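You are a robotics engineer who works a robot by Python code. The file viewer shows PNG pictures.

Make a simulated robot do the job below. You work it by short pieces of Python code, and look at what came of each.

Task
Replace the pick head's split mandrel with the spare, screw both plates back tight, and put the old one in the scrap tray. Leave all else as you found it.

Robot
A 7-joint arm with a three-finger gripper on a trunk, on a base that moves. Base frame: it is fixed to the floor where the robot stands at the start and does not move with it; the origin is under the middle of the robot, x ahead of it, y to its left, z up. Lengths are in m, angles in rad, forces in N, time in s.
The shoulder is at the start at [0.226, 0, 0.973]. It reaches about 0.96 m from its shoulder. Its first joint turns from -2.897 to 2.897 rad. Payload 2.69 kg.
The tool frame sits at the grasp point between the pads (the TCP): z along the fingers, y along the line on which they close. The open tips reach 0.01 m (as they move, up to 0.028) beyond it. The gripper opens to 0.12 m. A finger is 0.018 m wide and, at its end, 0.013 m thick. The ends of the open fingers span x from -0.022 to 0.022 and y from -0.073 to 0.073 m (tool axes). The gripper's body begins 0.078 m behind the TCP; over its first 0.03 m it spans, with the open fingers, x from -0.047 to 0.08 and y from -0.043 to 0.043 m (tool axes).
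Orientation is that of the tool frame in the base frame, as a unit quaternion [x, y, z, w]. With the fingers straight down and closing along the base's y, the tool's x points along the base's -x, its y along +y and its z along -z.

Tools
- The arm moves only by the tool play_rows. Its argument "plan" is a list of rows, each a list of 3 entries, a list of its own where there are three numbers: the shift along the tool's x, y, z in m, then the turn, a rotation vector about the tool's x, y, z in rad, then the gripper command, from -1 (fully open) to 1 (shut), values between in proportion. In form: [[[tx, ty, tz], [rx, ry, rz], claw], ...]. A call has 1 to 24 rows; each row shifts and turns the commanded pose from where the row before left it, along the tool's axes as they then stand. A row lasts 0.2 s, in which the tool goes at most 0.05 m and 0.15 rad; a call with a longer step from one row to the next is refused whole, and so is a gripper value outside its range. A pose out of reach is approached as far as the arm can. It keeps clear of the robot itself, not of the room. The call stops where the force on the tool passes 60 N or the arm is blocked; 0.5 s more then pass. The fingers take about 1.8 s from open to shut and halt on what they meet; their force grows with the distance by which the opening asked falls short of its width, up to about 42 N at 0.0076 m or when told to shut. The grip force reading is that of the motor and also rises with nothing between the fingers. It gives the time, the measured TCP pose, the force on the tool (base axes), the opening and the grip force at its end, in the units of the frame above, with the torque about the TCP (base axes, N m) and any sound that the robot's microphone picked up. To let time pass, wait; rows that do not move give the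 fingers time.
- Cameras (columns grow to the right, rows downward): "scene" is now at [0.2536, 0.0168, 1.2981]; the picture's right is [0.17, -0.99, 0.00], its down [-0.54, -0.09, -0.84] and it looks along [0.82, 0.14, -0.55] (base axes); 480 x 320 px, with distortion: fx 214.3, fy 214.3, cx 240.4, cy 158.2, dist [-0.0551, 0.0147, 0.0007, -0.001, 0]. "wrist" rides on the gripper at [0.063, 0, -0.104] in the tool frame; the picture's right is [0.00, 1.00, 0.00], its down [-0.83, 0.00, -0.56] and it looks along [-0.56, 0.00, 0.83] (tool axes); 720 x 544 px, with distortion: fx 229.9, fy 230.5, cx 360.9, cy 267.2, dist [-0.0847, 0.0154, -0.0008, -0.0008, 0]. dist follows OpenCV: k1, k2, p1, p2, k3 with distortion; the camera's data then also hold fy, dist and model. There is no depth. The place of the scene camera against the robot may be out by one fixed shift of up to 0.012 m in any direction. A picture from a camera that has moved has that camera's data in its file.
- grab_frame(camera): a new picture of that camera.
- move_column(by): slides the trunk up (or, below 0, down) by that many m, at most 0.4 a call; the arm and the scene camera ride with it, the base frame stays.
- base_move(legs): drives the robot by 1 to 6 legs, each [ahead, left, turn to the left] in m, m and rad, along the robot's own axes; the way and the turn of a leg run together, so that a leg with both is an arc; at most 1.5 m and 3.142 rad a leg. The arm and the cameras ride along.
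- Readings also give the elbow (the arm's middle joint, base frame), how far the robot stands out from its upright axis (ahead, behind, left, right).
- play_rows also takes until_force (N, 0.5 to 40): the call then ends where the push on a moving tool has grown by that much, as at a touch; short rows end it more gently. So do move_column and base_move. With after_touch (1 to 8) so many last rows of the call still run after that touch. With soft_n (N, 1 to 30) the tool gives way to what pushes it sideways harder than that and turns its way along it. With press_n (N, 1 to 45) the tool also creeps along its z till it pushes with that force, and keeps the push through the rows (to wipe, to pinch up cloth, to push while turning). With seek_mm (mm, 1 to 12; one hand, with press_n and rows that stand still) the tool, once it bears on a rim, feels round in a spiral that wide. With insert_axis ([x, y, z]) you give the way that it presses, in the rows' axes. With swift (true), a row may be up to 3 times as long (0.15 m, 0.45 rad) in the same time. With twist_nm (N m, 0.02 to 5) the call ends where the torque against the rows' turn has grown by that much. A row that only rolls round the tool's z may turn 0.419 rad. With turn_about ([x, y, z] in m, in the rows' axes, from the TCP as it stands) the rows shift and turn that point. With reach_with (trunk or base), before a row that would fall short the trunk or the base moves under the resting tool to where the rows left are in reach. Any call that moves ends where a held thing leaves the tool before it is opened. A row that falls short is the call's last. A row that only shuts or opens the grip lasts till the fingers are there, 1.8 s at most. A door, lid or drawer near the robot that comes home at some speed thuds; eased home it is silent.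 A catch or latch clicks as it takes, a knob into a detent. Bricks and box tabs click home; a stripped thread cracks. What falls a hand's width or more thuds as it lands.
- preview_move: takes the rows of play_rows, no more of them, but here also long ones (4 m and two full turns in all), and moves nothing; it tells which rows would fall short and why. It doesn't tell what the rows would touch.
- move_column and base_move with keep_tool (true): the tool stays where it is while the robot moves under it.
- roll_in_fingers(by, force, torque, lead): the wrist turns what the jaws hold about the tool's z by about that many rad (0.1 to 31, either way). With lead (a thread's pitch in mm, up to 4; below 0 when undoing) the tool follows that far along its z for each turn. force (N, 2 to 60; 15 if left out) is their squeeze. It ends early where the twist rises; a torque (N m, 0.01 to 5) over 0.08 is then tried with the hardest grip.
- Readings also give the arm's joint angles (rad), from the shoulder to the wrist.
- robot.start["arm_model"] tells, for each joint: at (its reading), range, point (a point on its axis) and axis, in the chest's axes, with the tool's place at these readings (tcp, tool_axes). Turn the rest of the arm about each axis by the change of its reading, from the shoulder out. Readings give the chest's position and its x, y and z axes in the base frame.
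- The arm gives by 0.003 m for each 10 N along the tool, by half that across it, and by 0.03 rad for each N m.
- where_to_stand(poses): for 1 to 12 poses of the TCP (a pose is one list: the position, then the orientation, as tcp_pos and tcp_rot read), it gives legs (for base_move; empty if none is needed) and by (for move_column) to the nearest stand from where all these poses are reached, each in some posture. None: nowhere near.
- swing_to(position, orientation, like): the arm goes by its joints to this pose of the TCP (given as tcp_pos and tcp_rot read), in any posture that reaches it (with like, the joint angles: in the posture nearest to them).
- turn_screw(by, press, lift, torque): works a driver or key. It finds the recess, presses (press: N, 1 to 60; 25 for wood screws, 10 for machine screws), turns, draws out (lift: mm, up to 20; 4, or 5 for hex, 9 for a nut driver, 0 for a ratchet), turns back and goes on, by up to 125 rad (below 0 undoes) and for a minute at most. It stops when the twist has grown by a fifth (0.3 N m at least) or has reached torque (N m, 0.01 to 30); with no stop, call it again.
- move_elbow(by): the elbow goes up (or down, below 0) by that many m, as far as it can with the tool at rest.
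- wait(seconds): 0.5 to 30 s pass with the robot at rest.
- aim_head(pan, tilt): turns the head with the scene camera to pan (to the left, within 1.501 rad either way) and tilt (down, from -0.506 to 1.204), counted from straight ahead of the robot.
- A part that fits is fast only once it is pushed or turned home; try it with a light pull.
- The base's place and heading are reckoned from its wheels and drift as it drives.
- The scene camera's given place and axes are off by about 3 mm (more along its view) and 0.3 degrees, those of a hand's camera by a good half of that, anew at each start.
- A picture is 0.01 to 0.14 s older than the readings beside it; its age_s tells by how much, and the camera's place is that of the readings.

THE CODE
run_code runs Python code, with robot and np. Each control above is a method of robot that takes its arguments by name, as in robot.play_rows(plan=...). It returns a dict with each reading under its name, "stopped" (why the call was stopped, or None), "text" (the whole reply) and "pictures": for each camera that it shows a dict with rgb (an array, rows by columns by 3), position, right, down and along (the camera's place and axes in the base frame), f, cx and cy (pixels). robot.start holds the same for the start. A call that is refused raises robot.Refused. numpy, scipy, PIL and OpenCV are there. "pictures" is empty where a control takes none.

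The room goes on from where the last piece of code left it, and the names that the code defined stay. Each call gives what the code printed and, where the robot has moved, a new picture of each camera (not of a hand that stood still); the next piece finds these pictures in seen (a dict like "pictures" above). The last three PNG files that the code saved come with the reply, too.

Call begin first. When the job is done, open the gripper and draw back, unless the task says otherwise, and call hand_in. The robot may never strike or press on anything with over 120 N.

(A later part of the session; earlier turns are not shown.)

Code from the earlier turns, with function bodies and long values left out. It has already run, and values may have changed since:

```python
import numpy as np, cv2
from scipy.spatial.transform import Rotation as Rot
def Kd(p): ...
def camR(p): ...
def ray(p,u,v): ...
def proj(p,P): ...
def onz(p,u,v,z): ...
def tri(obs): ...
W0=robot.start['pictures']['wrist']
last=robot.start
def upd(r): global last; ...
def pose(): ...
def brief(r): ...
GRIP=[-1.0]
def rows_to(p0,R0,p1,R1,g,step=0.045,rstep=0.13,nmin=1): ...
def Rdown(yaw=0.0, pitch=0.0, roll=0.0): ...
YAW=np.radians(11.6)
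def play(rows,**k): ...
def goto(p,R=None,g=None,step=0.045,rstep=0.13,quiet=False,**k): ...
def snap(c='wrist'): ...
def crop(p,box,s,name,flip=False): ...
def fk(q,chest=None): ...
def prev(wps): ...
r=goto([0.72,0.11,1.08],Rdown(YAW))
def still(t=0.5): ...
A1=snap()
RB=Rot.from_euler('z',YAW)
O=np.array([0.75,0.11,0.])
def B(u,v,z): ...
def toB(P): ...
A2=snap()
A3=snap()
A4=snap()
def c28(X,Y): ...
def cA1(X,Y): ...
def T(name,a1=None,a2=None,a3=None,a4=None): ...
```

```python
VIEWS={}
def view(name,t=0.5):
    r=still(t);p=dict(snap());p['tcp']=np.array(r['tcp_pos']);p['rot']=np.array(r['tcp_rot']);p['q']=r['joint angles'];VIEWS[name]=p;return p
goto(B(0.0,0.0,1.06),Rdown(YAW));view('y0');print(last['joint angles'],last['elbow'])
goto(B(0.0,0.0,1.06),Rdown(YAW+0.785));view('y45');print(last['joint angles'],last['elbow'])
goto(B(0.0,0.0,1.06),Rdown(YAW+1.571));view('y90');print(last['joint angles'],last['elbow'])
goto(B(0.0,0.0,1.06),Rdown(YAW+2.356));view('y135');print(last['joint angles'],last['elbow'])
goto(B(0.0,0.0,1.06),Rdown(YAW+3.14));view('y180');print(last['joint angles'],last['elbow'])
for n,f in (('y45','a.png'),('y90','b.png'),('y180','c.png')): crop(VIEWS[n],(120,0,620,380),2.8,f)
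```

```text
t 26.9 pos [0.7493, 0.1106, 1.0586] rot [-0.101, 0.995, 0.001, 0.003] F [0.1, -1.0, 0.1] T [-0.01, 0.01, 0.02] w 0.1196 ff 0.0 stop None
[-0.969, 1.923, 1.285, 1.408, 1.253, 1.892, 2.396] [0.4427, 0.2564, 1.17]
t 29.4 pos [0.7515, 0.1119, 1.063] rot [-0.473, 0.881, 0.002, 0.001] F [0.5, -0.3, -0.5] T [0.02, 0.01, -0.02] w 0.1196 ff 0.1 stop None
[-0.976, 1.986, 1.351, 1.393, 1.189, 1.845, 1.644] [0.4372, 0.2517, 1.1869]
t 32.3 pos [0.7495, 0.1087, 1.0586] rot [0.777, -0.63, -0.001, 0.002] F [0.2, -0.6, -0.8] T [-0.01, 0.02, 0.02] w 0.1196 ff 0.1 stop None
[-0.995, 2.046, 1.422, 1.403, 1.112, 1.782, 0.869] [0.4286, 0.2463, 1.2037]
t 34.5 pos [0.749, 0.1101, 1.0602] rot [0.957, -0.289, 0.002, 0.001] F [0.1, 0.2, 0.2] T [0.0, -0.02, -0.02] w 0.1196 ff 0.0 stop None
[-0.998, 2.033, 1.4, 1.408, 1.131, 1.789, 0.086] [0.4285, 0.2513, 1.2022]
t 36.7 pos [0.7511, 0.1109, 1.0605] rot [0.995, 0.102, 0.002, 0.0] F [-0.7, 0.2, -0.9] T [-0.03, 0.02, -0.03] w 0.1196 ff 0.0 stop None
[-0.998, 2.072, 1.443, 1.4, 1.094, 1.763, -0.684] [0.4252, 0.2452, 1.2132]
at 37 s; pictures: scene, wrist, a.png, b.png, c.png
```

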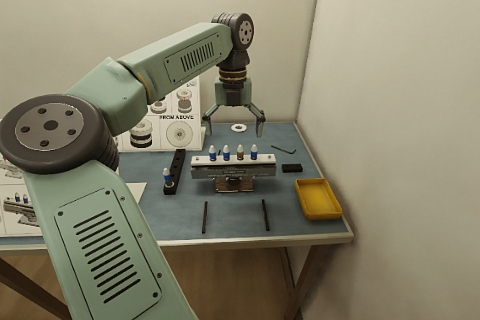

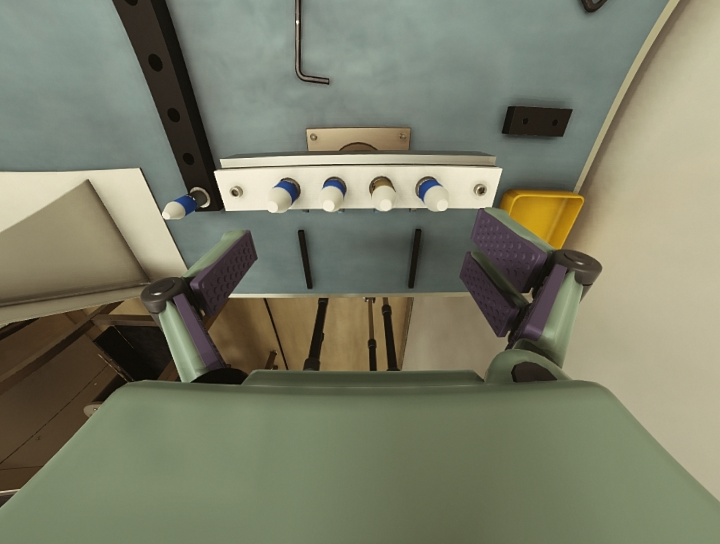

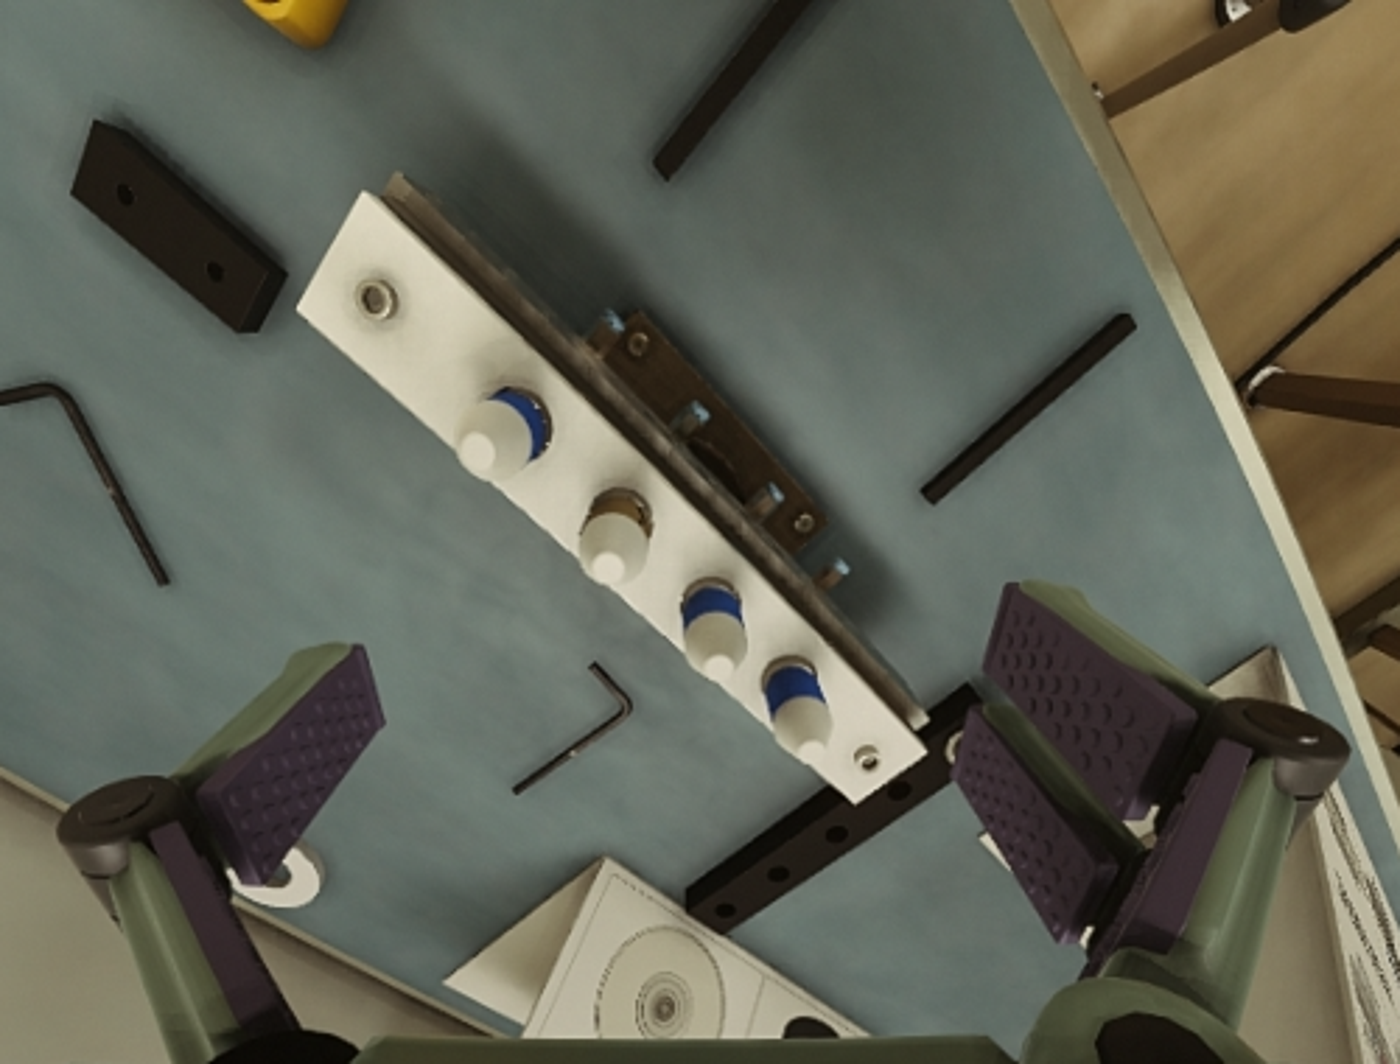

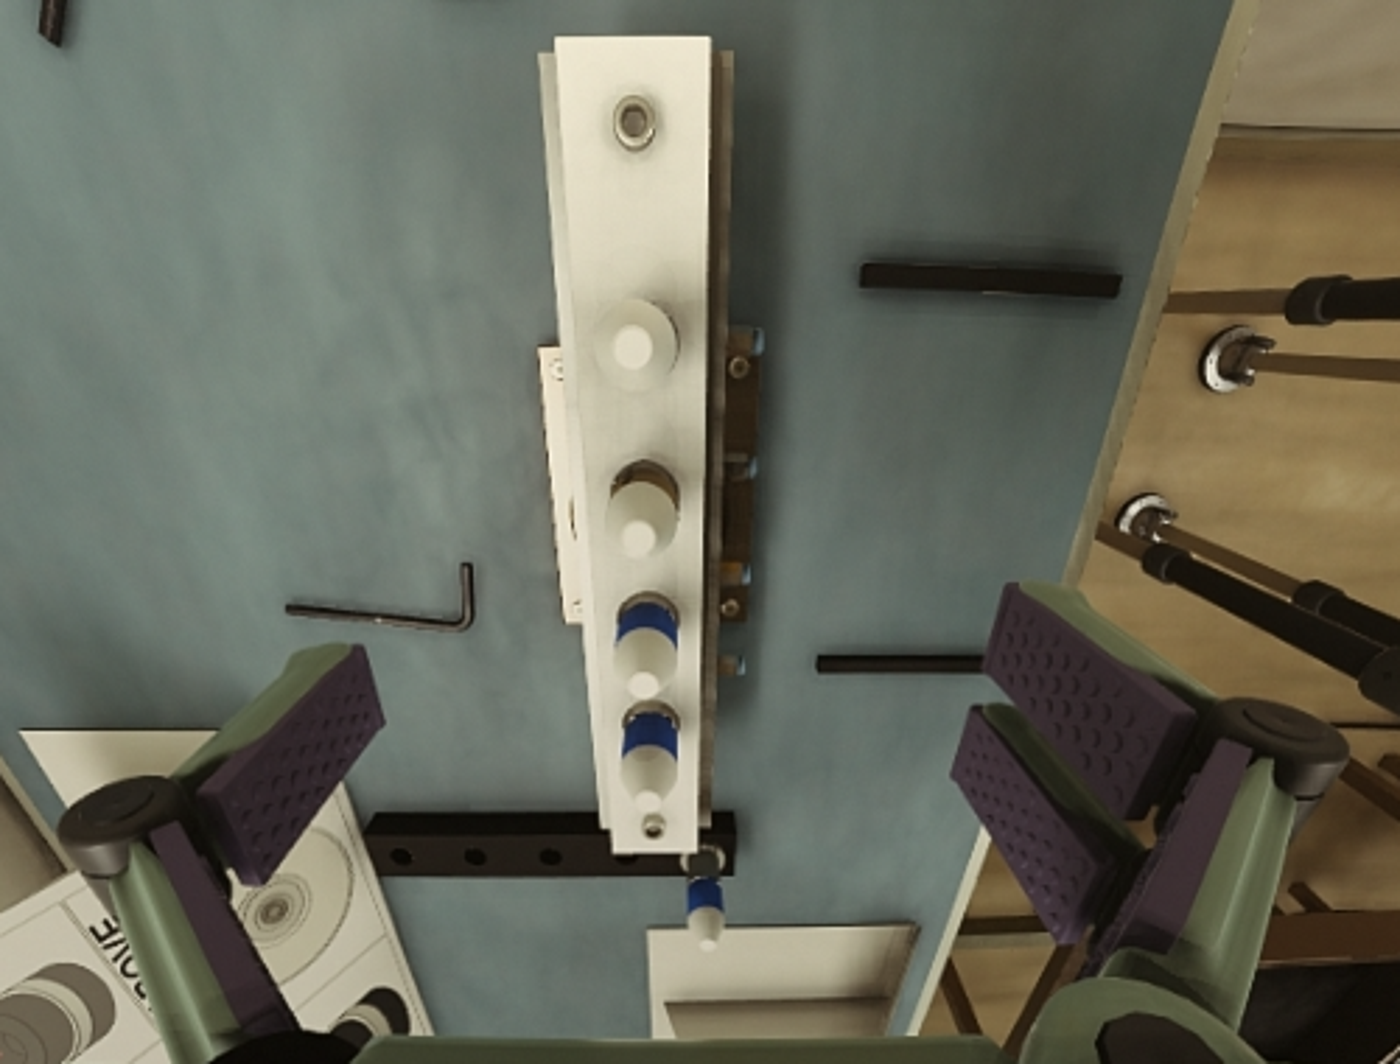

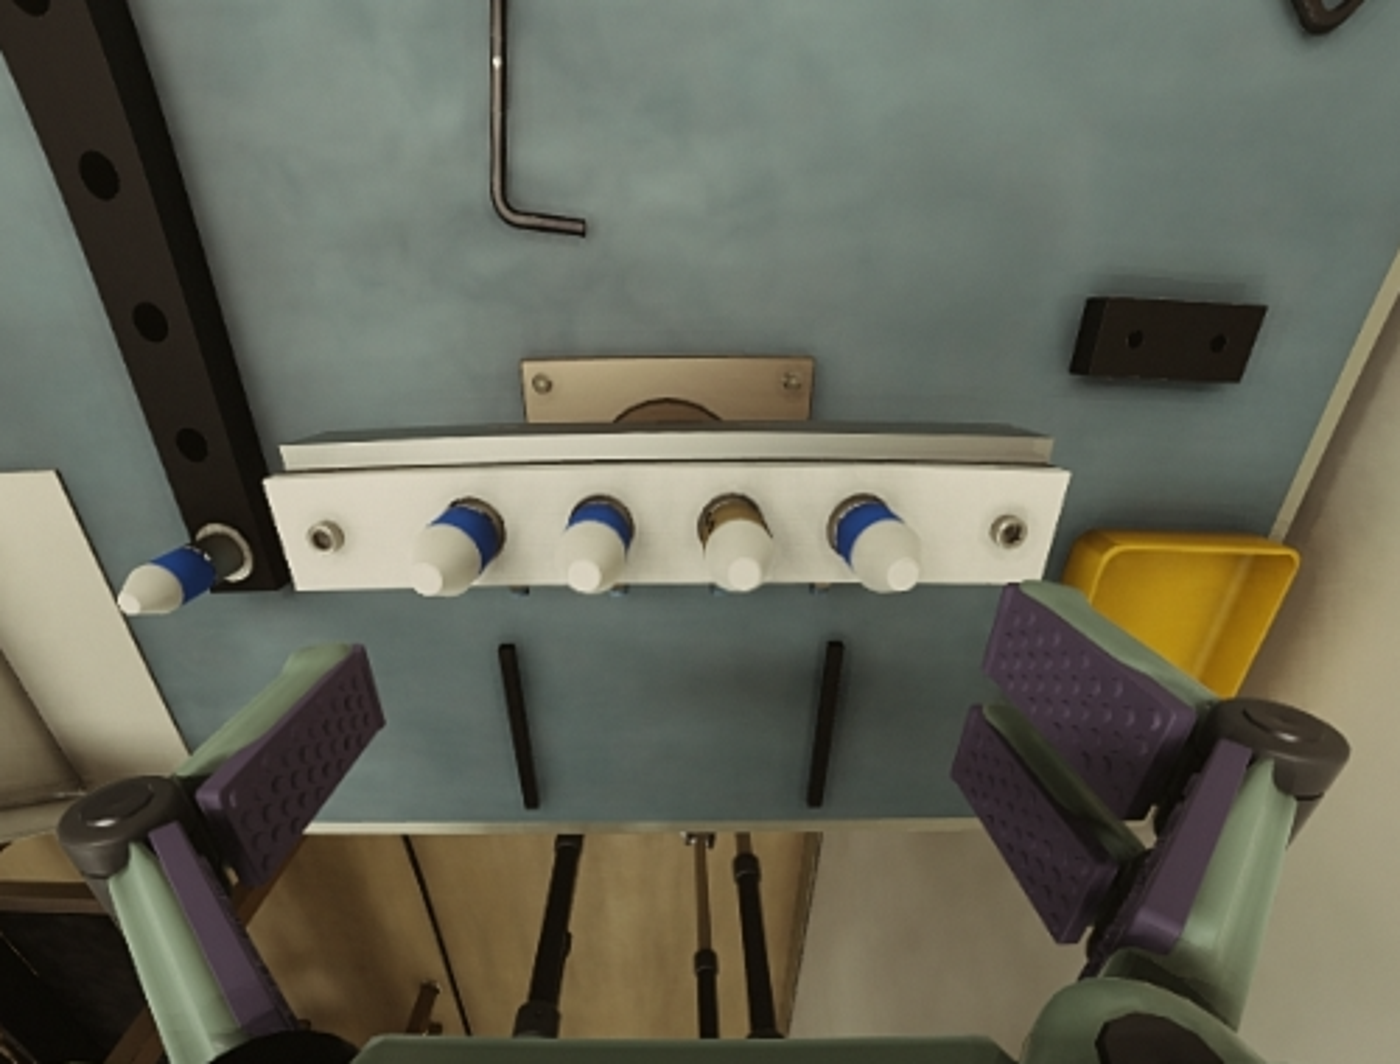

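```python
for n,f in (('y0','a.png'),('y135','b.png')): crop(VIEWS[n],(120,0,620,380),2.8,f)
for n,p in VIEWS.items():
    R=Rot.from_quat(p['rot']);print(n,R.inv().apply(p['position']-p['tcp']),(R.inv()*Rot.from_matrix(camR(p))).as_matrix().T.round(4).tolist())
```

```text
y0 [ 0.0623 -0.0013 -0.1063] [[0.0033, 1.0, -0.0011], [-0.8316, 0.0021, -0.5553], [-0.5553, 0.0027, 0.8316]]
y45 [ 0.0634 -0.0007 -0.1046] [[0.0038, 1.0, -0.001], [-0.8332, 0.0026, -0.553], [-0.553, 0.003, 0.8332]]
y90 [ 0.0626 -0.0004 -0.1036] [[0.0047, 1.0, 0.0037], [-0.8324, 0.006, -0.5542], [-0.5542, -0.0004, 0.8324]]
y135 [ 0.0639 -0.0008 -0.1044] [[0.0043, 1.0, -0.0006], [-0.8305, 0.0032, -0.557], [-0.557, 0.0029, 0.8305]]
y180 [ 0.0624  0.0019 -0.1048] [[0.0038, 1.0, 0.0013], [-0.8314, 0.0039, -0.5556], [-0.5556, 0.0011, 0.8314]]
at 37 s; pictures: a.png, b.png
```

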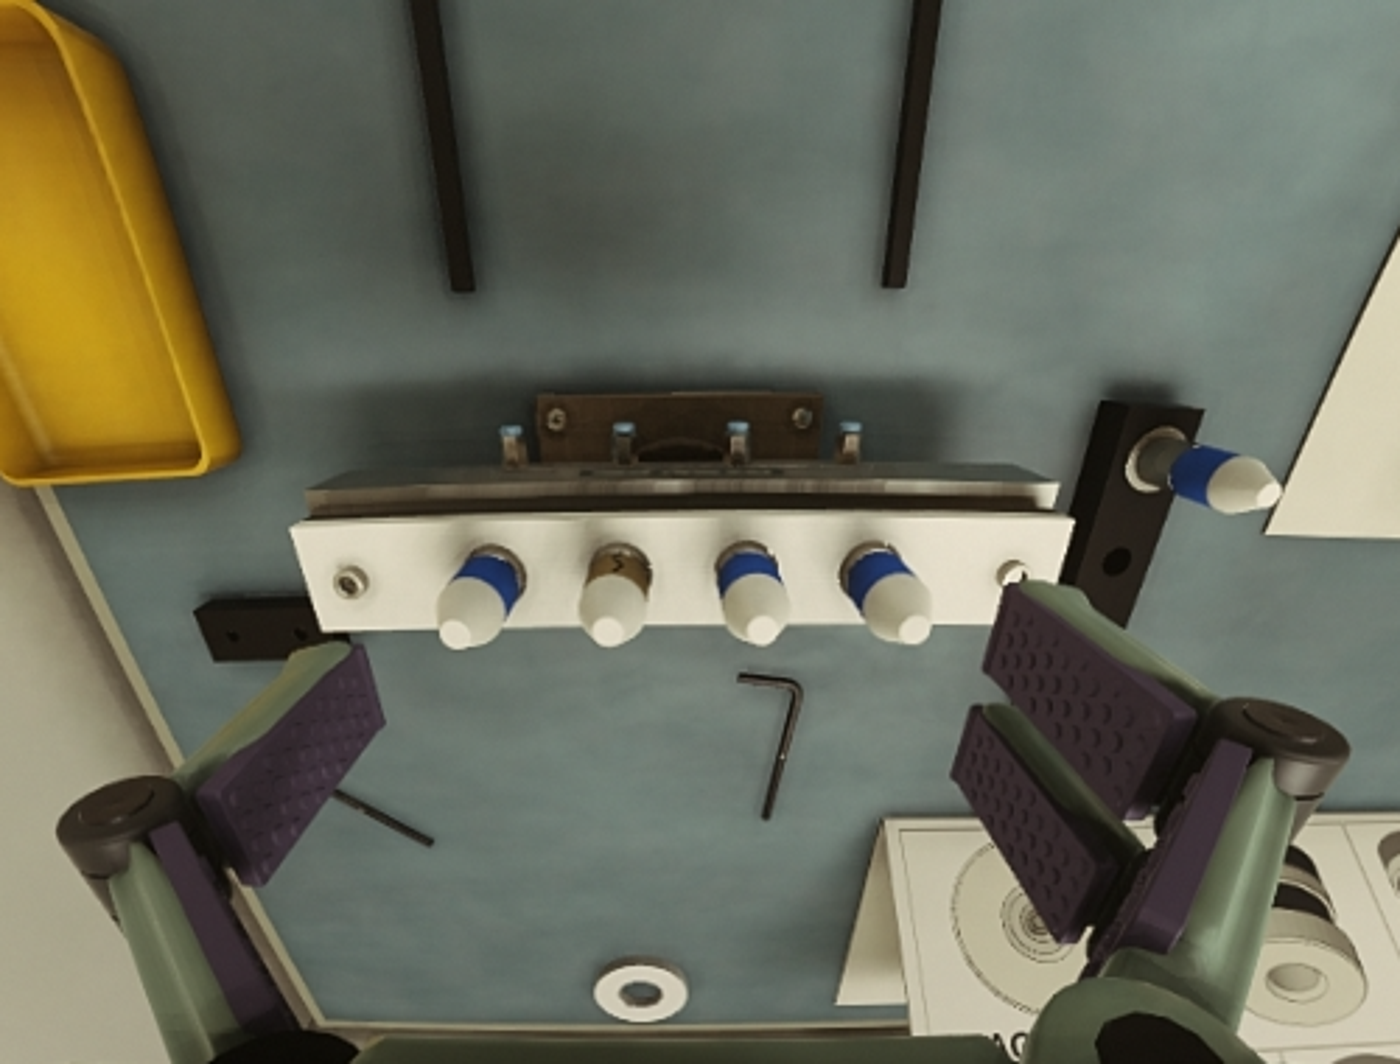

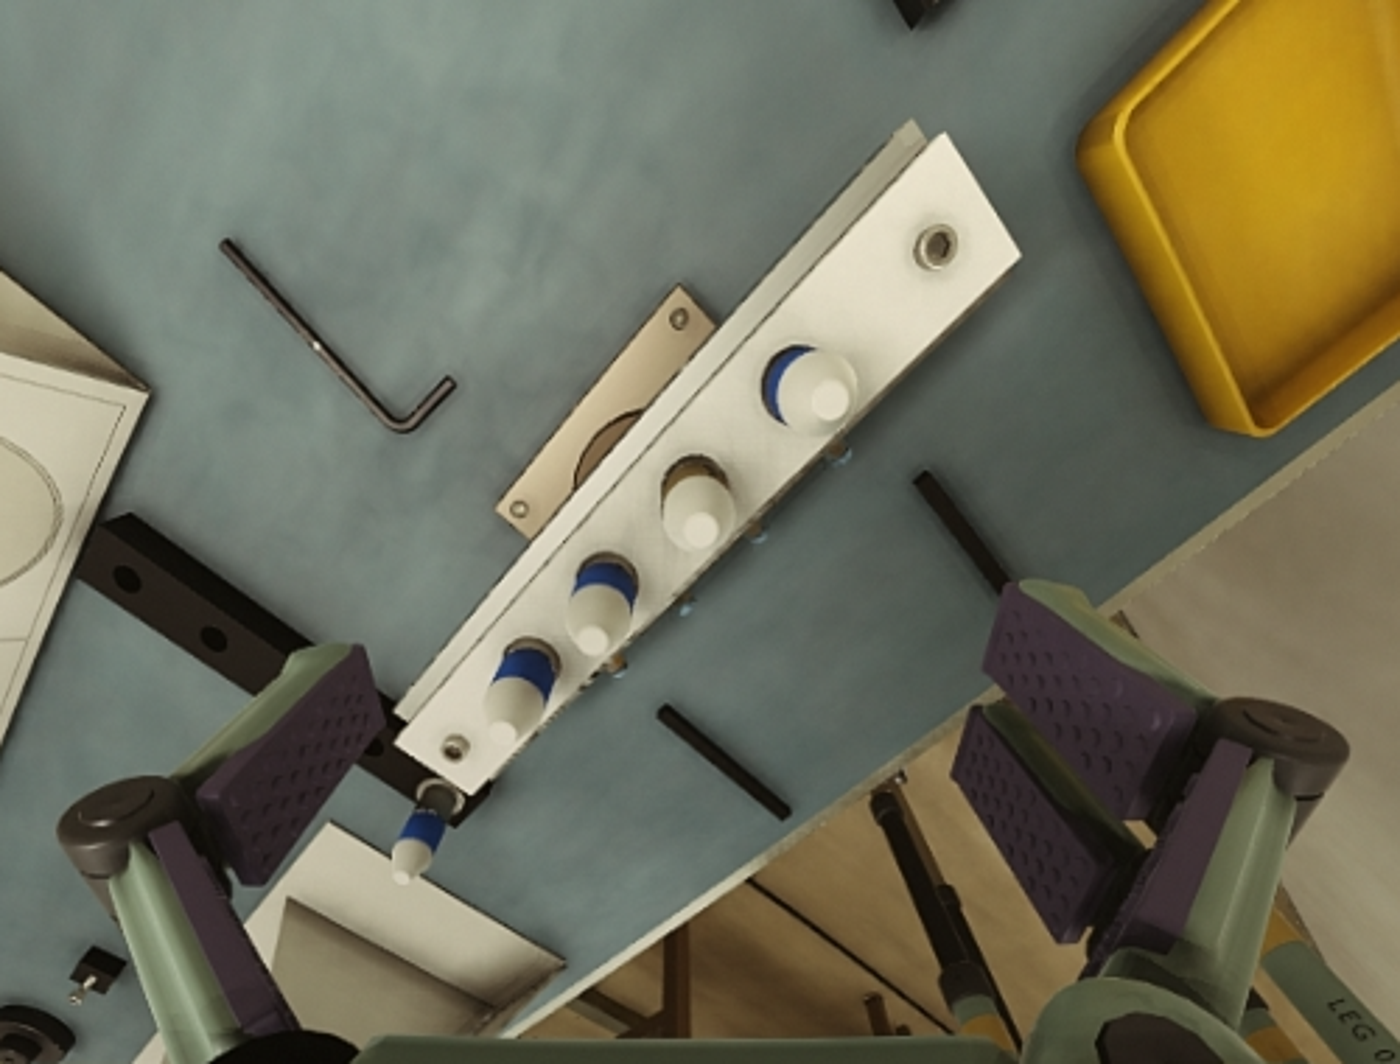

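```python
from scipy.optimize import least_squares
VIEWS.update(A1=A1,A2=A2,A3=A3,A4=A4)
CL={
'sR':dict(A1=(1066,459),A2=(80,484),A3=(733,487),A4=(441,38),y0=(347,584),y45=(374,299),y90=(634,119),y135=(938,245),y180=(1012,532)),
'sL':dict(A1=(339,464),A2=(744,463),A3=(1379,502),A4=(1328,42),y45=(868,761),y90=(653,829),y135=(453,749),y180=(321,537)),
'm1':dict(A1=(461,401),A2=(571,495),y0=(914,629),y45=(814,751),y90=(649,802),y135=(501,734),y180=(428,579)),
'm2':dict(A1=(621,401),A2=(415,499),A3=(1221,530),y0=(762,630),y45=(717,668),y90=(644,686),y135=(592,640),y180=(585,575)),
'm3':dict(A1=(786,400),A2=(262,503),A3=(1079,526),y0=(607,631),y45=(608,568),y90=(637,539),y135=(701,528),y180=(744,574)),
'm4':dict(A1=(946,399),A2=(123,510),A3=(929,521),y0=(455,633),y45=(478,451),y90=(631,346),y135=(828,399),y180=(902,574)),
'pNR':dict(A1=(1128,519),A2=(24,428),A3=(679,421),y0=(290,526),y45=(364,191),y90=(710,37),y135=(1022,255),y180=(1041,582)),
'pFR':dict(A2=(75,538),A3=(679,546),A4=(396,145),y0=(322,631),y45=(297,308),y90=(555,37),y135=(945,132),y180=(1070,471)),
'pNL':dict(A2=(800,398),y0=(1074,518),y45=(927,756),y90=(697,852),y135=(472,796),y180=(296,590)),
'pFL':dict(A2=(790,524),A4=(1331,154),y45=(856,803),y90=(612,853),y135=(394,743),y180=(264,479)),
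'spare':dict(A1=(58,564),A2=(1031,373),y0=(1269,494),y90=(708,943),y135=(402,878),y180=(129,603)),
'bh1':dict(A2=(62,571),A3=(472,573),A4=(255,323),y0=(233,636),y45=(125,194),y180=(1218,343)),
'bh2':dict(A2=(126,568),A3=(547,571),A4=(340,319),y0=(301,634),y45=(214,272),y180=(1135,339)),
'rh2':dict(A2=(934,479),A4=(1330,218),y0=(1117,561),y180=(191,444)),
'rh3':dict(A2=(917,578),A3=(1323,601),A4=(1275,353),y45=(836,834),y90=(551,856),y180=(150,321)),
'rh4':dict(A2=(900,664),A3=(1281,680),A4=(1232,465),y45=(778,874),y90=(476,856),y135=(213,639),y180=(99,175)),
'k1':dict(A1=(600,219),A2=(619,765),A4=(879,602),y0=(766,819),y45=(515,791),y90=(286,608),y135=(224,243)),
'k1s':dict(A1=(632,376),A2=(568,614),A3=(977,627),A4=(864,398),y0=(738,678),y45=(593,663),y90=(467,564),y135=(451,381),y180=(585,228)),
'bsNR':dict(A1=(840,657),A2=(342,341),y0=(556,419),y45=(638,344),y90=(739,367)),
'bsNL':dict(A1=(565,660),y0=(802,418),y45=(804,523),y90=(730,607)),
'bsFR':dict(A4=(677,250),y135=(679,319),y180=(791,381)),
'bsFL':dict(A4=(935,254),y135=(519,509),y180=(542,383)),
}
OBS=[(n,v,np.array(cA1(*xy) if v=='A1' else c28(*xy))) for n,d in CL.items() for v,xy in d.items()]
NOMR=Rot.from_matrix(np.array([[0,1,0],[-0.8315,0,-0.5556],[-0.5556,0,0.8315]]).T);NOMP=np.array([0.063,0,-0.104])
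def corr(p,x):
    R=camR(p);q=dict(p);q['position']=np.array(p['position'])+R@x[:3];R2=R@Rot.from_rotvec(x[3:6]).as_matrix()
    q['right'],q['down'],q['along']=R2.T;return q
names=list(CL);vn=list(VIEWS)
P0=np.array([tri([(VIEWS[v],*uv) for n2,v,uv in OBS if n2==n])[0] for n in names])
def ba(pervw):
    def f(x):
        P=x[6:6+3*len(names)].reshape(-1,3);D=x[6+3*len(names):].reshape(-1,6)
        cams={v:corr(VIEWS[v],x[:6]+(D[i] if pervw else 0)) for i,v in enumerate(vn)}
        res=[(proj(cams[v],P[names.index(n)])[0]-uv)/0.35 for n,v,uv in OBS]
        return np.r_[np.ravel(res),x[:3]/0.002,x[3:6]/0.004,(D/np.array([.0007]*3+[.002]*3)).ravel()]
    x0=np.r_[np.zeros(6),P0.ravel(),np.zeros(6*len(vn) if pervw else 0)]
    s=least_squares(f,x0,loss='soft_l1',x_scale=0.001)
    res=s.fun[:2*len(OBS)].reshape(-1,2)*0.35
    print('mount',s.x[:6],'rms',np.sqrt((res**2).mean()))
    for v in vn: print(v,res[[o[1]==v for o in OBS]].mean(0).round(2),res[[o[1]==v for o in OBS]].std(0).round(2),s.x[6+3*len(names):].reshape(-1,6)[vn.index(v)] if pervw else '')
    return s
s0=ba(False);s1=ba(True)
for n,P,Q in zip(names,s0.x[6:].reshape(-1,3),s1.x[6:6+3*len(names)].reshape(-1,3)):print(n,toB(P),toB(Q))
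```

```text
mount [ 0.0005  0.0017  0.0008 -0.0055 -0.0008 -0.0012] rms 0.7079667533418744
y0 [ 0.18 -0.21] [0.61 0.32] 
y45 [-1.02 -0.32] [0.59 0.44] 
y90 [0.21 0.49] [0.33 0.51] 
y135 [ 0.46 -0.44] [0.45 0.41] 
y180 [-0.87  0.2 ] [0.89 0.33] 
A1 [0.38 0.62] [0.24 0.62] 
A2 [-0.14 -0.08] [0.24 0.6 ] 
A3 [ 0.38 -0.37] [0.25 0.59] 
A4 [0.04 0.65] [0.57 0.85] 
mount [-0.0002  0.0022  0.0011 -0.0022  0.0015  0.0005] rms 0.33973367921728526
y0 [ 0.01 -0.  ] [0.17 0.23] [ 0.0002 -0.0003  0.0013  0.0008 -0.0004 -0.0008]
y45 [-0.03 -0.  ] [0.34 0.43] [-0.0011 -0.0005 -0.0003 -0.0009  0.0006 -0.0002]
y90 [0.01 0.02] [0.26 0.28] [ 0.0003  0.0003 -0.0013 -0.0026  0.0003  0.0012]
y135 [0.01 0.03] [0.39 0.33] [ 0.0005  0.0003 -0.0001  0.0027 -0.0002  0.0002]
y180 [-0.06  0.04] [0.39 0.27] [-0.001  -0.0001  0.0001 -0.0001  0.0006 -0.0005]
A1 [-0.   -0.03] [0.17 0.45] [0.0002 0.0011 0.0002 0.0012 0.0005 0.0005]
A2 [-0.02 -0.07] [0.26 0.48] [-0.     -0.0002 -0.0004 -0.0011  0.0006 -0.0017]
A3 [ 0.02 -0.11] [0.21 0.57] [ 0.0003 -0.0002 -0.0002  0.0005 -0.0009 -0.    ]
A4 [ 0.   -0.02] [0.16 0.33] [-0.0002  0.0002  0.0011 -0.0009 -0.0007  0.0012]
sR [ 0.0094 -0.1055  0.9667] [ 0.0095 -0.1058  0.966 ]
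sL [0.0065 0.1107 0.966 ] [0.0066 0.1107 0.9659]
m1 [0.0071 0.0639 1.0067] [0.0071 0.0635 1.0067]
m2 [0.008  0.0232 1.006 ] [0.008  0.0229 1.0062]
m3 [ 0.0085 -0.018   1.0067] [ 0.0084 -0.0179  1.0065]
m4 [ 0.009  -0.0585  1.0065] [ 0.0089 -0.0585  1.0062]
pNR [-0.008  -0.1222  0.9606] [-0.008  -0.1225  0.9604]
pFR [ 0.0277 -0.1216  0.9613] [ 0.0278 -0.1222  0.9603]
pNL [-0.0117  0.1272  0.9615] [-0.0116  0.1271  0.961 ]
pFL [0.0241 0.127  0.9625] [0.0245 0.1273 0.9612]
spare [-0.02    0.2026  0.9481] [-0.02    0.203   0.9477]
bh1 [ 0.0657 -0.2185  0.8797] [ 0.0661 -0.2196  0.8774]
bh2 [ 0.0654 -0.1831  0.8791] [ 0.0658 -0.1839  0.877 ]
rh2 [0.0252 0.2019 0.8845] [0.0254 0.2032 0.8823]
rh3 [0.0704 0.2034 0.8828] [0.0706 0.2043 0.8817]
rh4 [0.115  0.2035 0.8837] [0.1155 0.2045 0.8823]
k1 [0.19   0.0556 0.8675] [0.1919 0.0559 0.8643]
k1s [0.0964 0.0337 0.8658] [0.097  0.0342 0.8637]
bsNR [-0.027  -0.0493  0.8711] [-0.0271 -0.0493  0.8711]
bsNL [-0.0281  0.0531  0.8696] [-0.0285  0.0529  0.871 ]
bsFR [ 0.0445 -0.0473  0.8768] [ 0.0444 -0.0481  0.8674]
bsFL [0.0434 0.0521 0.8775] [0.0433 0.0544 0.8686]
at 37 s; pictures: none, as the robot has not moved
```

```python
MAP={n:Q for n,Q in zip(names,s1.x[6:6+3*len(names)].reshape(-1,3))}
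MOUNT=s1.x[:6].copy()
CMD=[B(0,0,1.06),Rdown(YAW+3.14)]
LOG=[]
def resync():
    CMD[0],CMD[1]=pose()
def go(p=None,R=None,g=None,step=0.045,rstep=0.13,quiet=False,nmin=1,extra=0,**k):
    p0,R0=CMD
    p=p0 if p is None else np.array(p,float)
    if R is None: R=R0
    if g is not None: GRIP[0]=g
    rows=rows_to(p0,R0,p,R,GRIP[0],step,rstep,nmin)+[[[0,0,0],[0,0,0],GRIP[0]]]*extra
    r=play(rows,**k)
    if r['stopped'] or 'out of reach' in r['text']:
        resync();print('!!',r['stopped'],[l for l in r['text'].split('\n') if 'reach' in l])
    else: CMD[0],CMD[1]=p,R
    if not quiet: rep(r)
    return r
def rep(r):
    p,R=np.array(r['tcp_pos']),Rot.from_quat(r['tcp_rot'])
    F=r.get('mean force',r['contact_force'])
    print('B',toB(p),'err mm',(RB.inv().apply(p-CMD[0])*1e3).round(1),'mrad',(RB.inv().apply((R*CMD[1].inv()).as_rotvec())*1e3).round(0),'F',RB.inv().apply(F).round(1),'T',RB.inv().apply(r['wrist_torque']).round(2),'w',r['width'],'ff',r['finger_force'],'el',np.round(r['elbow'],2),r['stopped'] or '',[l for l in r['text'].split('\n') if 'sound' in l or 'heard' in l or 'microphone' in l] or '')
def gw(w): return float(np.clip(1-2*w/0.12,-1,1))
def grip(g,n=1):
    GRIP[0]=g;r=play([[[0,0,0],[0,0,0],g]]*n);rep(r);return r
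go(B(-0.12,0,1.06),Rdown(YAW+1.571))
go(B(-0.13,0,0.97),Rdown(YAW+1.571))
grip(gw(0.04));G40=view('g40')
grip(gw(0.02));G20=view('g20')
grip(gw(0.01));G10=view('g10')
crop(G40,(260,160,460,380),5,'a.png');crop(G20,(260,160,460,380),5,'b.png');crop(G10,(260,160,460,380),5,'c.png')
```

```text
B [-0.1205  0.0011  1.0607] err mm [-0.5  1.1  0.7] mrad [ -1. -11.  -0.] F [ 0.5 -0.2 -0.5] T [0.   0.01 0.01] w 0.1196 ff 0.0 el [0.37 0.3  1.17]  
B [-0.131   0.0002  0.9704] err mm [-1.   0.2  0.4] mrad [-1. -6.  6.] F [ 0.3 -0.2 -0.3] T [-0.03  0.02 -0.01] w 0.1196 ff 0.0 el [0.36 0.32 1.13]  
B [-0.1313  0.0001  0.9704] err mm [-1.3  0.1  0.4] mrad [-1. -6.  6.] F [ 0.1 -0.   0.2] T [ 0.02 -0.01  0.01] w 0.0401 ff 0.1 el [0.36 0.32 1.13]  
B [-0.1313  0.0001  0.9704] err mm [-1.3  0.1  0.4] mrad [-1. -6.  6.] F [0.  0.1 0. ] T [0.02 0.05 0.01] w 0.0203 ff 0.2 el [0.36 0.32 1.13]  
B [-0.1313  0.0001  0.9704] err mm [-1.3  0.1  0.4] mrad [-1. -6.  6.] F [-0.3 -0.   0.1] T [0.01 0.02 0.  ] w 0.0099 ff 0.0 el [0.36 0.32 1.13]
at 46 s; pictures: scene, wrist, a.png, b.png, c.png
```

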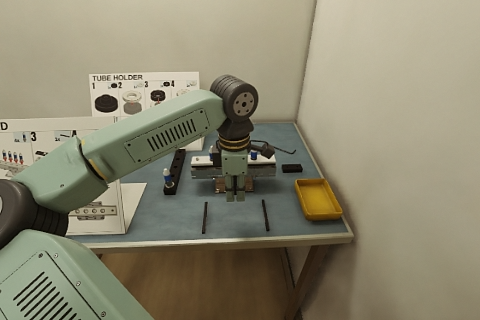

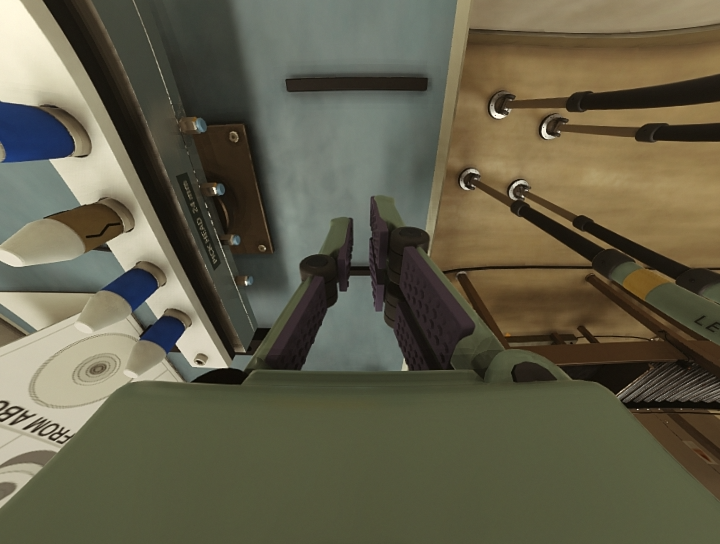

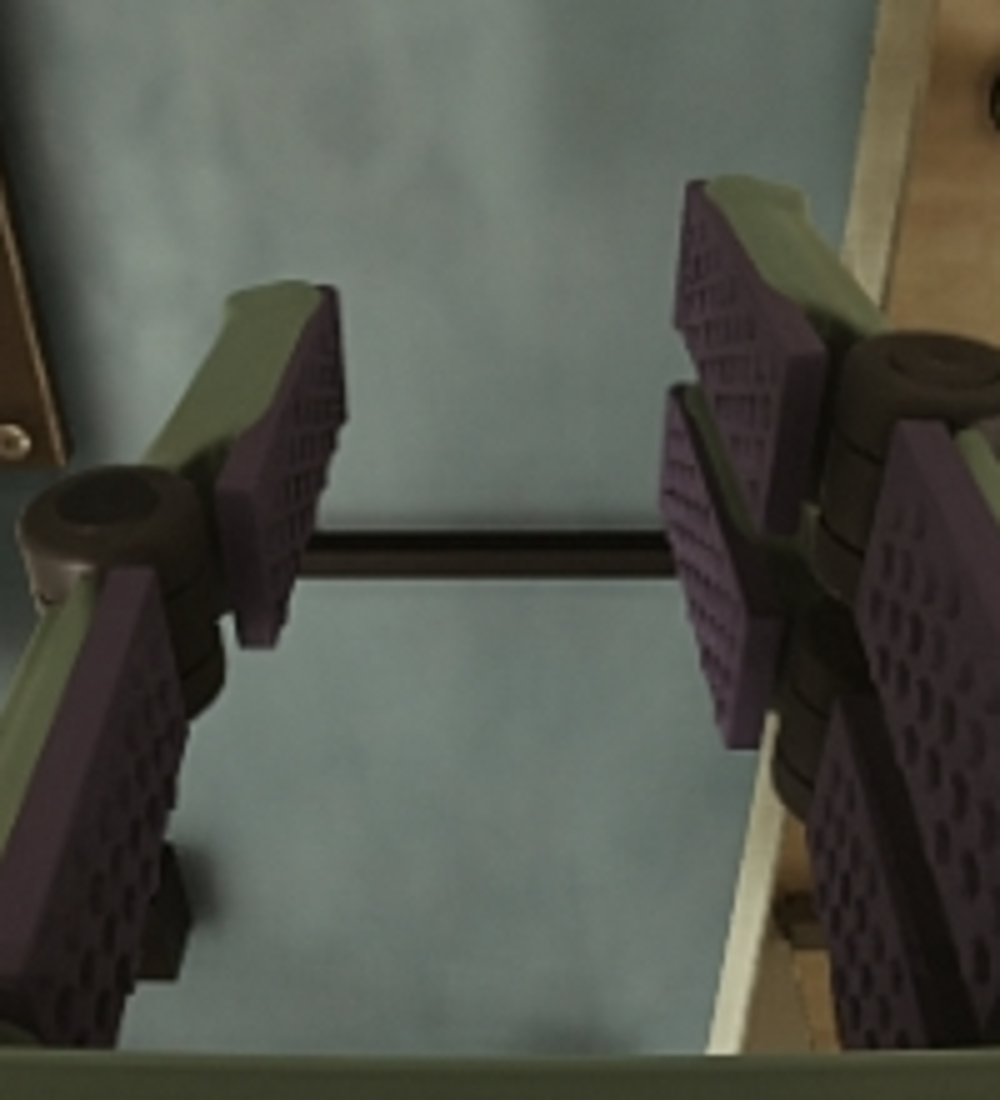

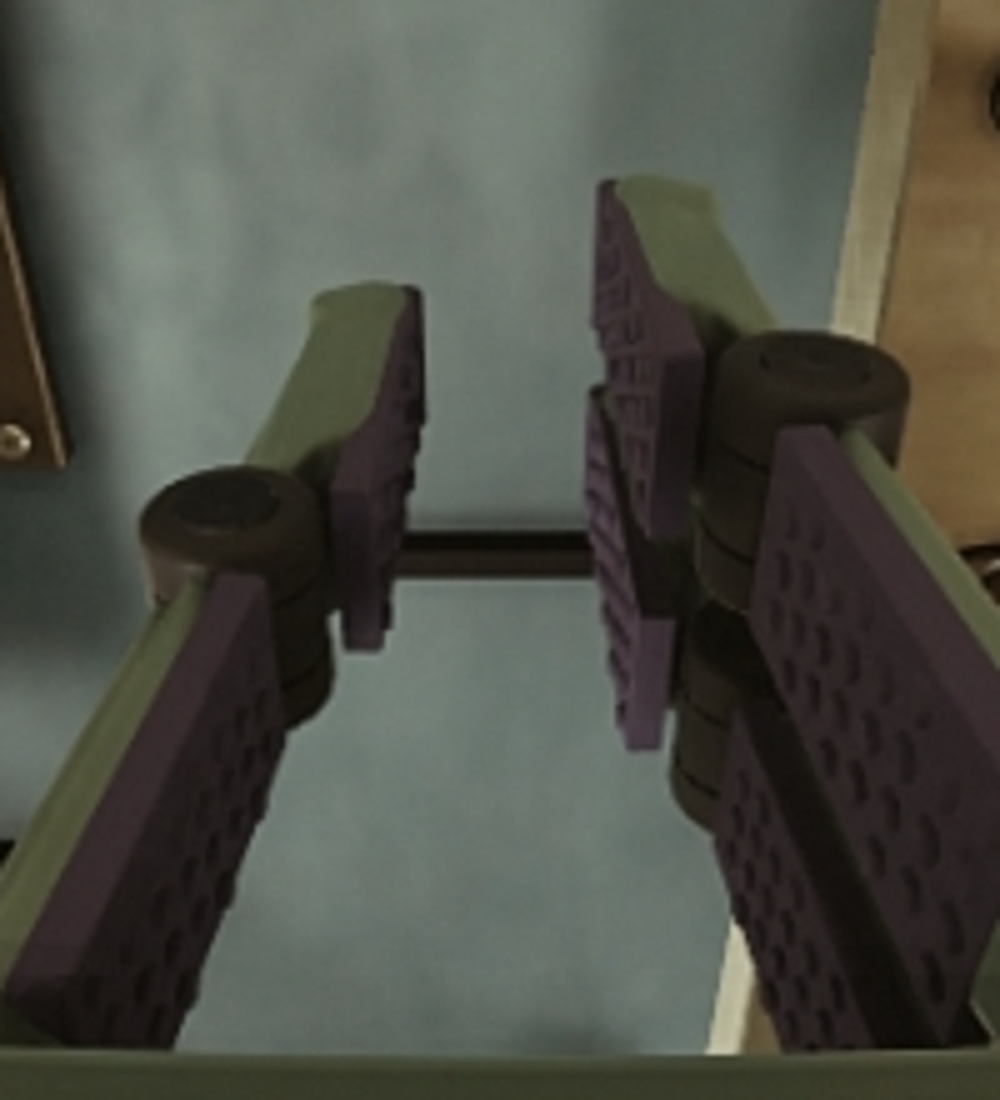

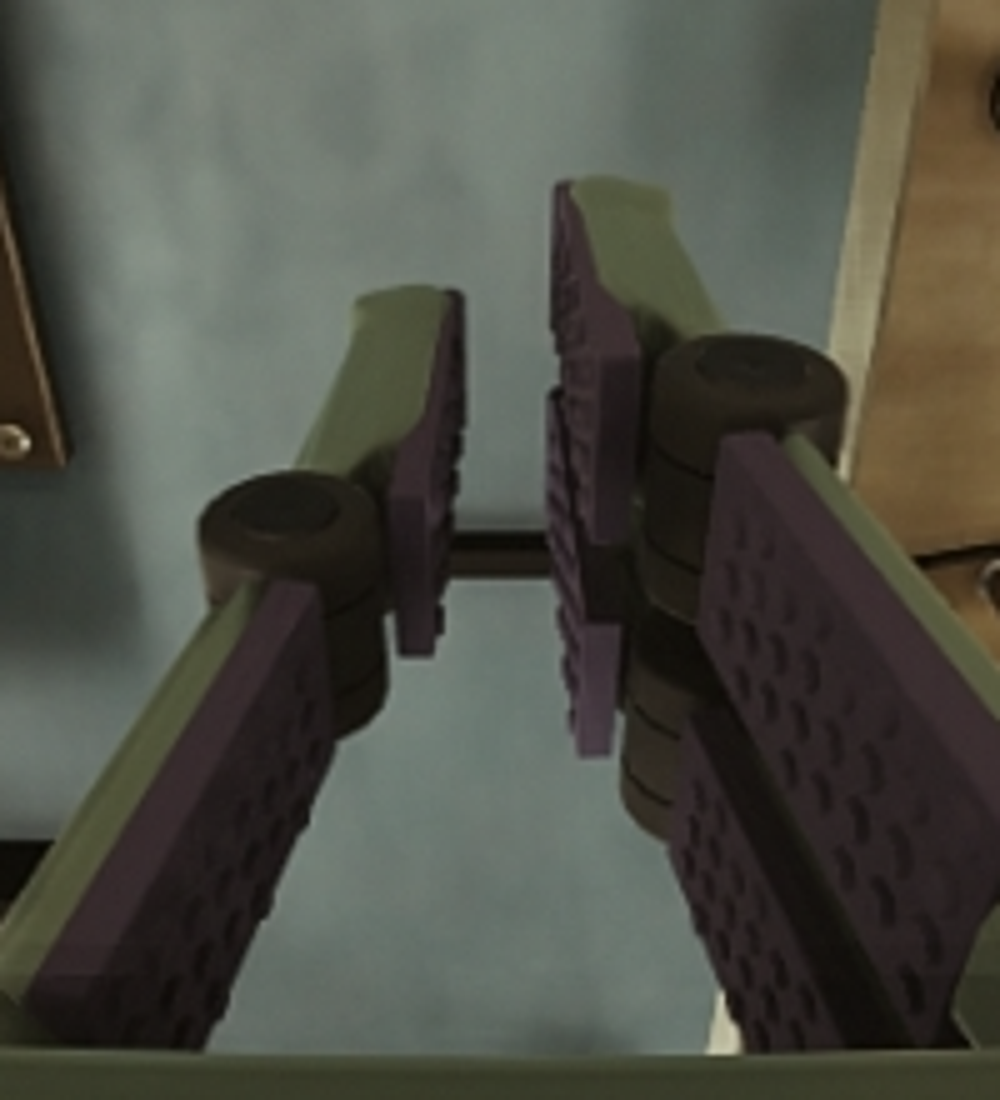

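```python
def cam(p): return corr(p,MOUNT)
TOOLCAM=dict(position=NOMP,right=np.array([0.004,1,0.0]),down=np.array([-0.8318,0.0035,-0.5551]),along=np.array([-0.5551,0.002,0.8318]),f=229.9,fy=230.5,cx=360.9,cy=267.2,dist=W0['dist'])
TC=cam(TOOLCAM);print(TC['position'],TC['right'],TC['down'],TC['along'])
def onplane(p,u,v,n,d):
    o,r=ray(p,u,v);n=np.array(n,float);return o+r*(d-o@n)/(r@n)
def c5(X,Y): return (260+(X+.5)/5-.5,160+(Y+.5)/5-.5)
for nm,X,Y,y in (('s+',337,287,-0.02),('s-',346,417,-0.02),('d1+',685,181,.02),('d1-',674,327,.02),('d2+',670,386,.02),('d2-',660,497,.02)):
    print(nm,onplane(TC,*c5(X,Y),[0,1,0],y),onplane(TC,*c5(X,Y),[0,0,1],0.028))
grip(-1)
go(B(-0.11,0,1.0),Rdown(YAW+0.7))
go(B(-0.07,-0.06,0.97),Rdown(YAW,0.6));F1=view('f1');print(last['joint angles'])
crop(F1,(160,100,620,380),3,'a.png',True)
```

```text
[ 0.0605 -0.0002 -0.1043] [ 0.0045  1.     -0.0014] [-0.8306  0.0029 -0.5569] [-0.5569  0.0036  0.8306]
s+ [ 0.0094 -0.02    0.0255] [ 0.0084 -0.0204  0.028 ]
s- [-0.0075 -0.02    0.0245] [-0.0094 -0.0205  0.028 ]
d1+ [0.023 0.02  0.023] [0.0215 0.0208 0.028 ]
d1- [0.0059 0.02   0.0219] [0.0033 0.021  0.028 ]
d2+ [-0.0013  0.02    0.021 ] [-0.0048  0.0211  0.028 ]
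d2- [-0.0171  0.02    0.021 ] [-0.0214  0.0211  0.028 ]
B [-0.1313  0.0001  0.9704] err mm [-1.3  0.1  0.4] mrad [-1. -6.  6.] F [-0.  -0.   0.2] T [ 0.    0.02 -0.03] w 0.1199 ff 0.1 el [0.36 0.32 1.13]  
B [-0.1087 -0.      0.9998] err mm [ 1.3 -0.  -0.2] mrad [-2.  1. -5.] F [-0.3  0.9  0.8] T [ 0.01 -0.01  0.03] w 0.1199 ff 0.1 el [0.38 0.31 1.14]  
B [-0.0686 -0.0608  0.971 ] err mm [ 1.4 -0.8  1. ] mrad [4. 2. 2.] F [ 0.2  0.2 -0.6] T [ 0.03 -0.01  0.03] w 0.1194 ff 0.0 el [0.37 0.32 1.13]  
[-1.225, 1.799, 1.265, 2.288, 1.777, 1.491, 1.822]
at 52 s; pictures: scene, wrist, a.png
```

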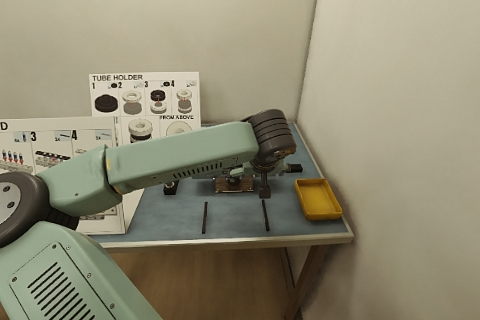

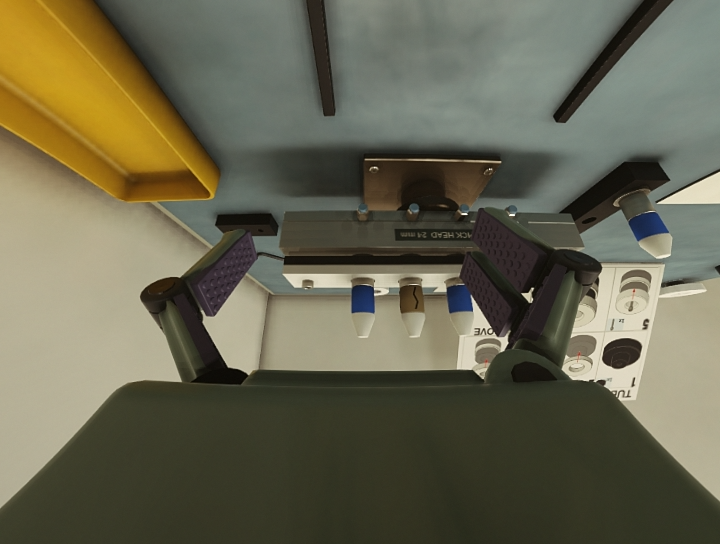

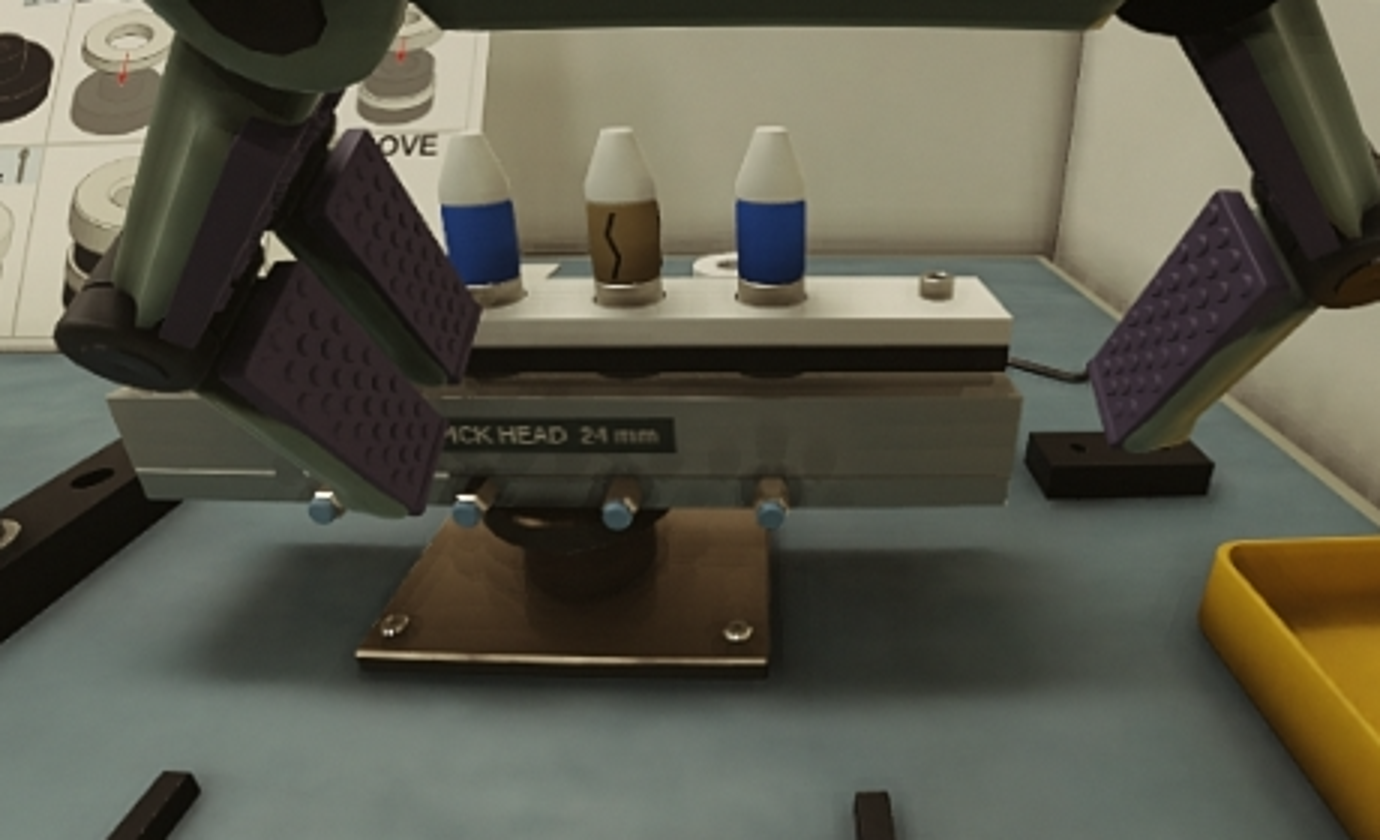

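```python
U=RB.apply([1,0,0]);V=RB.apply([0,1,0])
def onu(p,px,u): return toB(onplane(p,*px,U,(O@U)+u))
def cF(X,Y): return (620-(X+.5)/3-.5,380-(Y+.5)/3-.5)
c=cam(F1)
for n,xy,u in (('white top',(1011,318),-.008),('white bot',(1008,345),-.008),('black bot',(1007,371),-.008),('body top',(1021,396),-.016),('body bot',(1008,503),-.016),('screw top L',(920,275),.0095),('screw top R',(953,275),.0095),('tip',(771,127),.009),('tipL',(754,127),.009),('tipR',(788,127),.009),('cone base L',(735,180),.009),('cone base R',(806,180),.009),('blue top',(771,202),-.001),('blueL',(737,240),.009),('blueR',(806,240),.009),('blue bot',(771,285),0),('hole L',(735,295),.009),('hole R',(809,295),.009),('collar L',(741,372),.005),('collar R',(805,372),.005)):
    print(n,onu(c,cF(*xy),u))
for n in ('sR','m4','m3','pNR','pFR','bh2','spare'): print(n,(np.array([620,380])-.5-proj(c,MAP[n])[0])*3-.5)
crop(F1,(270,230,440,345),8,'a.png',True);crop(F1,(580,150,700,270),8,'b.png',True)
```

```text
white top [-0.008  -0.122   0.9608]
white bot [-0.008  -0.1221  0.953 ]
black bot [-0.008  -0.1228  0.9453]
body top [-0.016  -0.1247  0.9417]
body bot [-0.016  -0.1257  0.9077]
screw top L [ 0.0095 -0.1004  0.9672]
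screw top R [ 0.0095 -0.1099  0.9673]
tip [ 0.009  -0.0581  1.0078]
tipL [ 0.009  -0.0536  1.0078]
tipR [ 0.009  -0.0626  1.0078]
cone base L [ 0.009  -0.0483  0.9939]
cone base R [ 0.009  -0.0675  0.9939]
blue top [-0.001  -0.0582  0.9898]
blueL [ 0.009  -0.0486  0.9773]
blueR [ 0.009  -0.0678  0.9773]
blue bot [-0.     -0.0581  0.9671]
hole L [ 0.009  -0.0477  0.9612]
hole R [ 0.009  -0.0689  0.9613]
collar L [ 0.005  -0.0492  0.9388]
collar R [ 0.005  -0.068   0.9389]
sR [938.3781 279.1058]
m4 [772.4961 133.2741]
m3 [619.5229 133.06  ]
pNR [1012.9588  319.2717]
pFR [976.612  279.6301]
bh2 [1077.7399  446.7807]
spare [-124.8164  374.7926]
at 52 s; pictures: a.png, b.png
```

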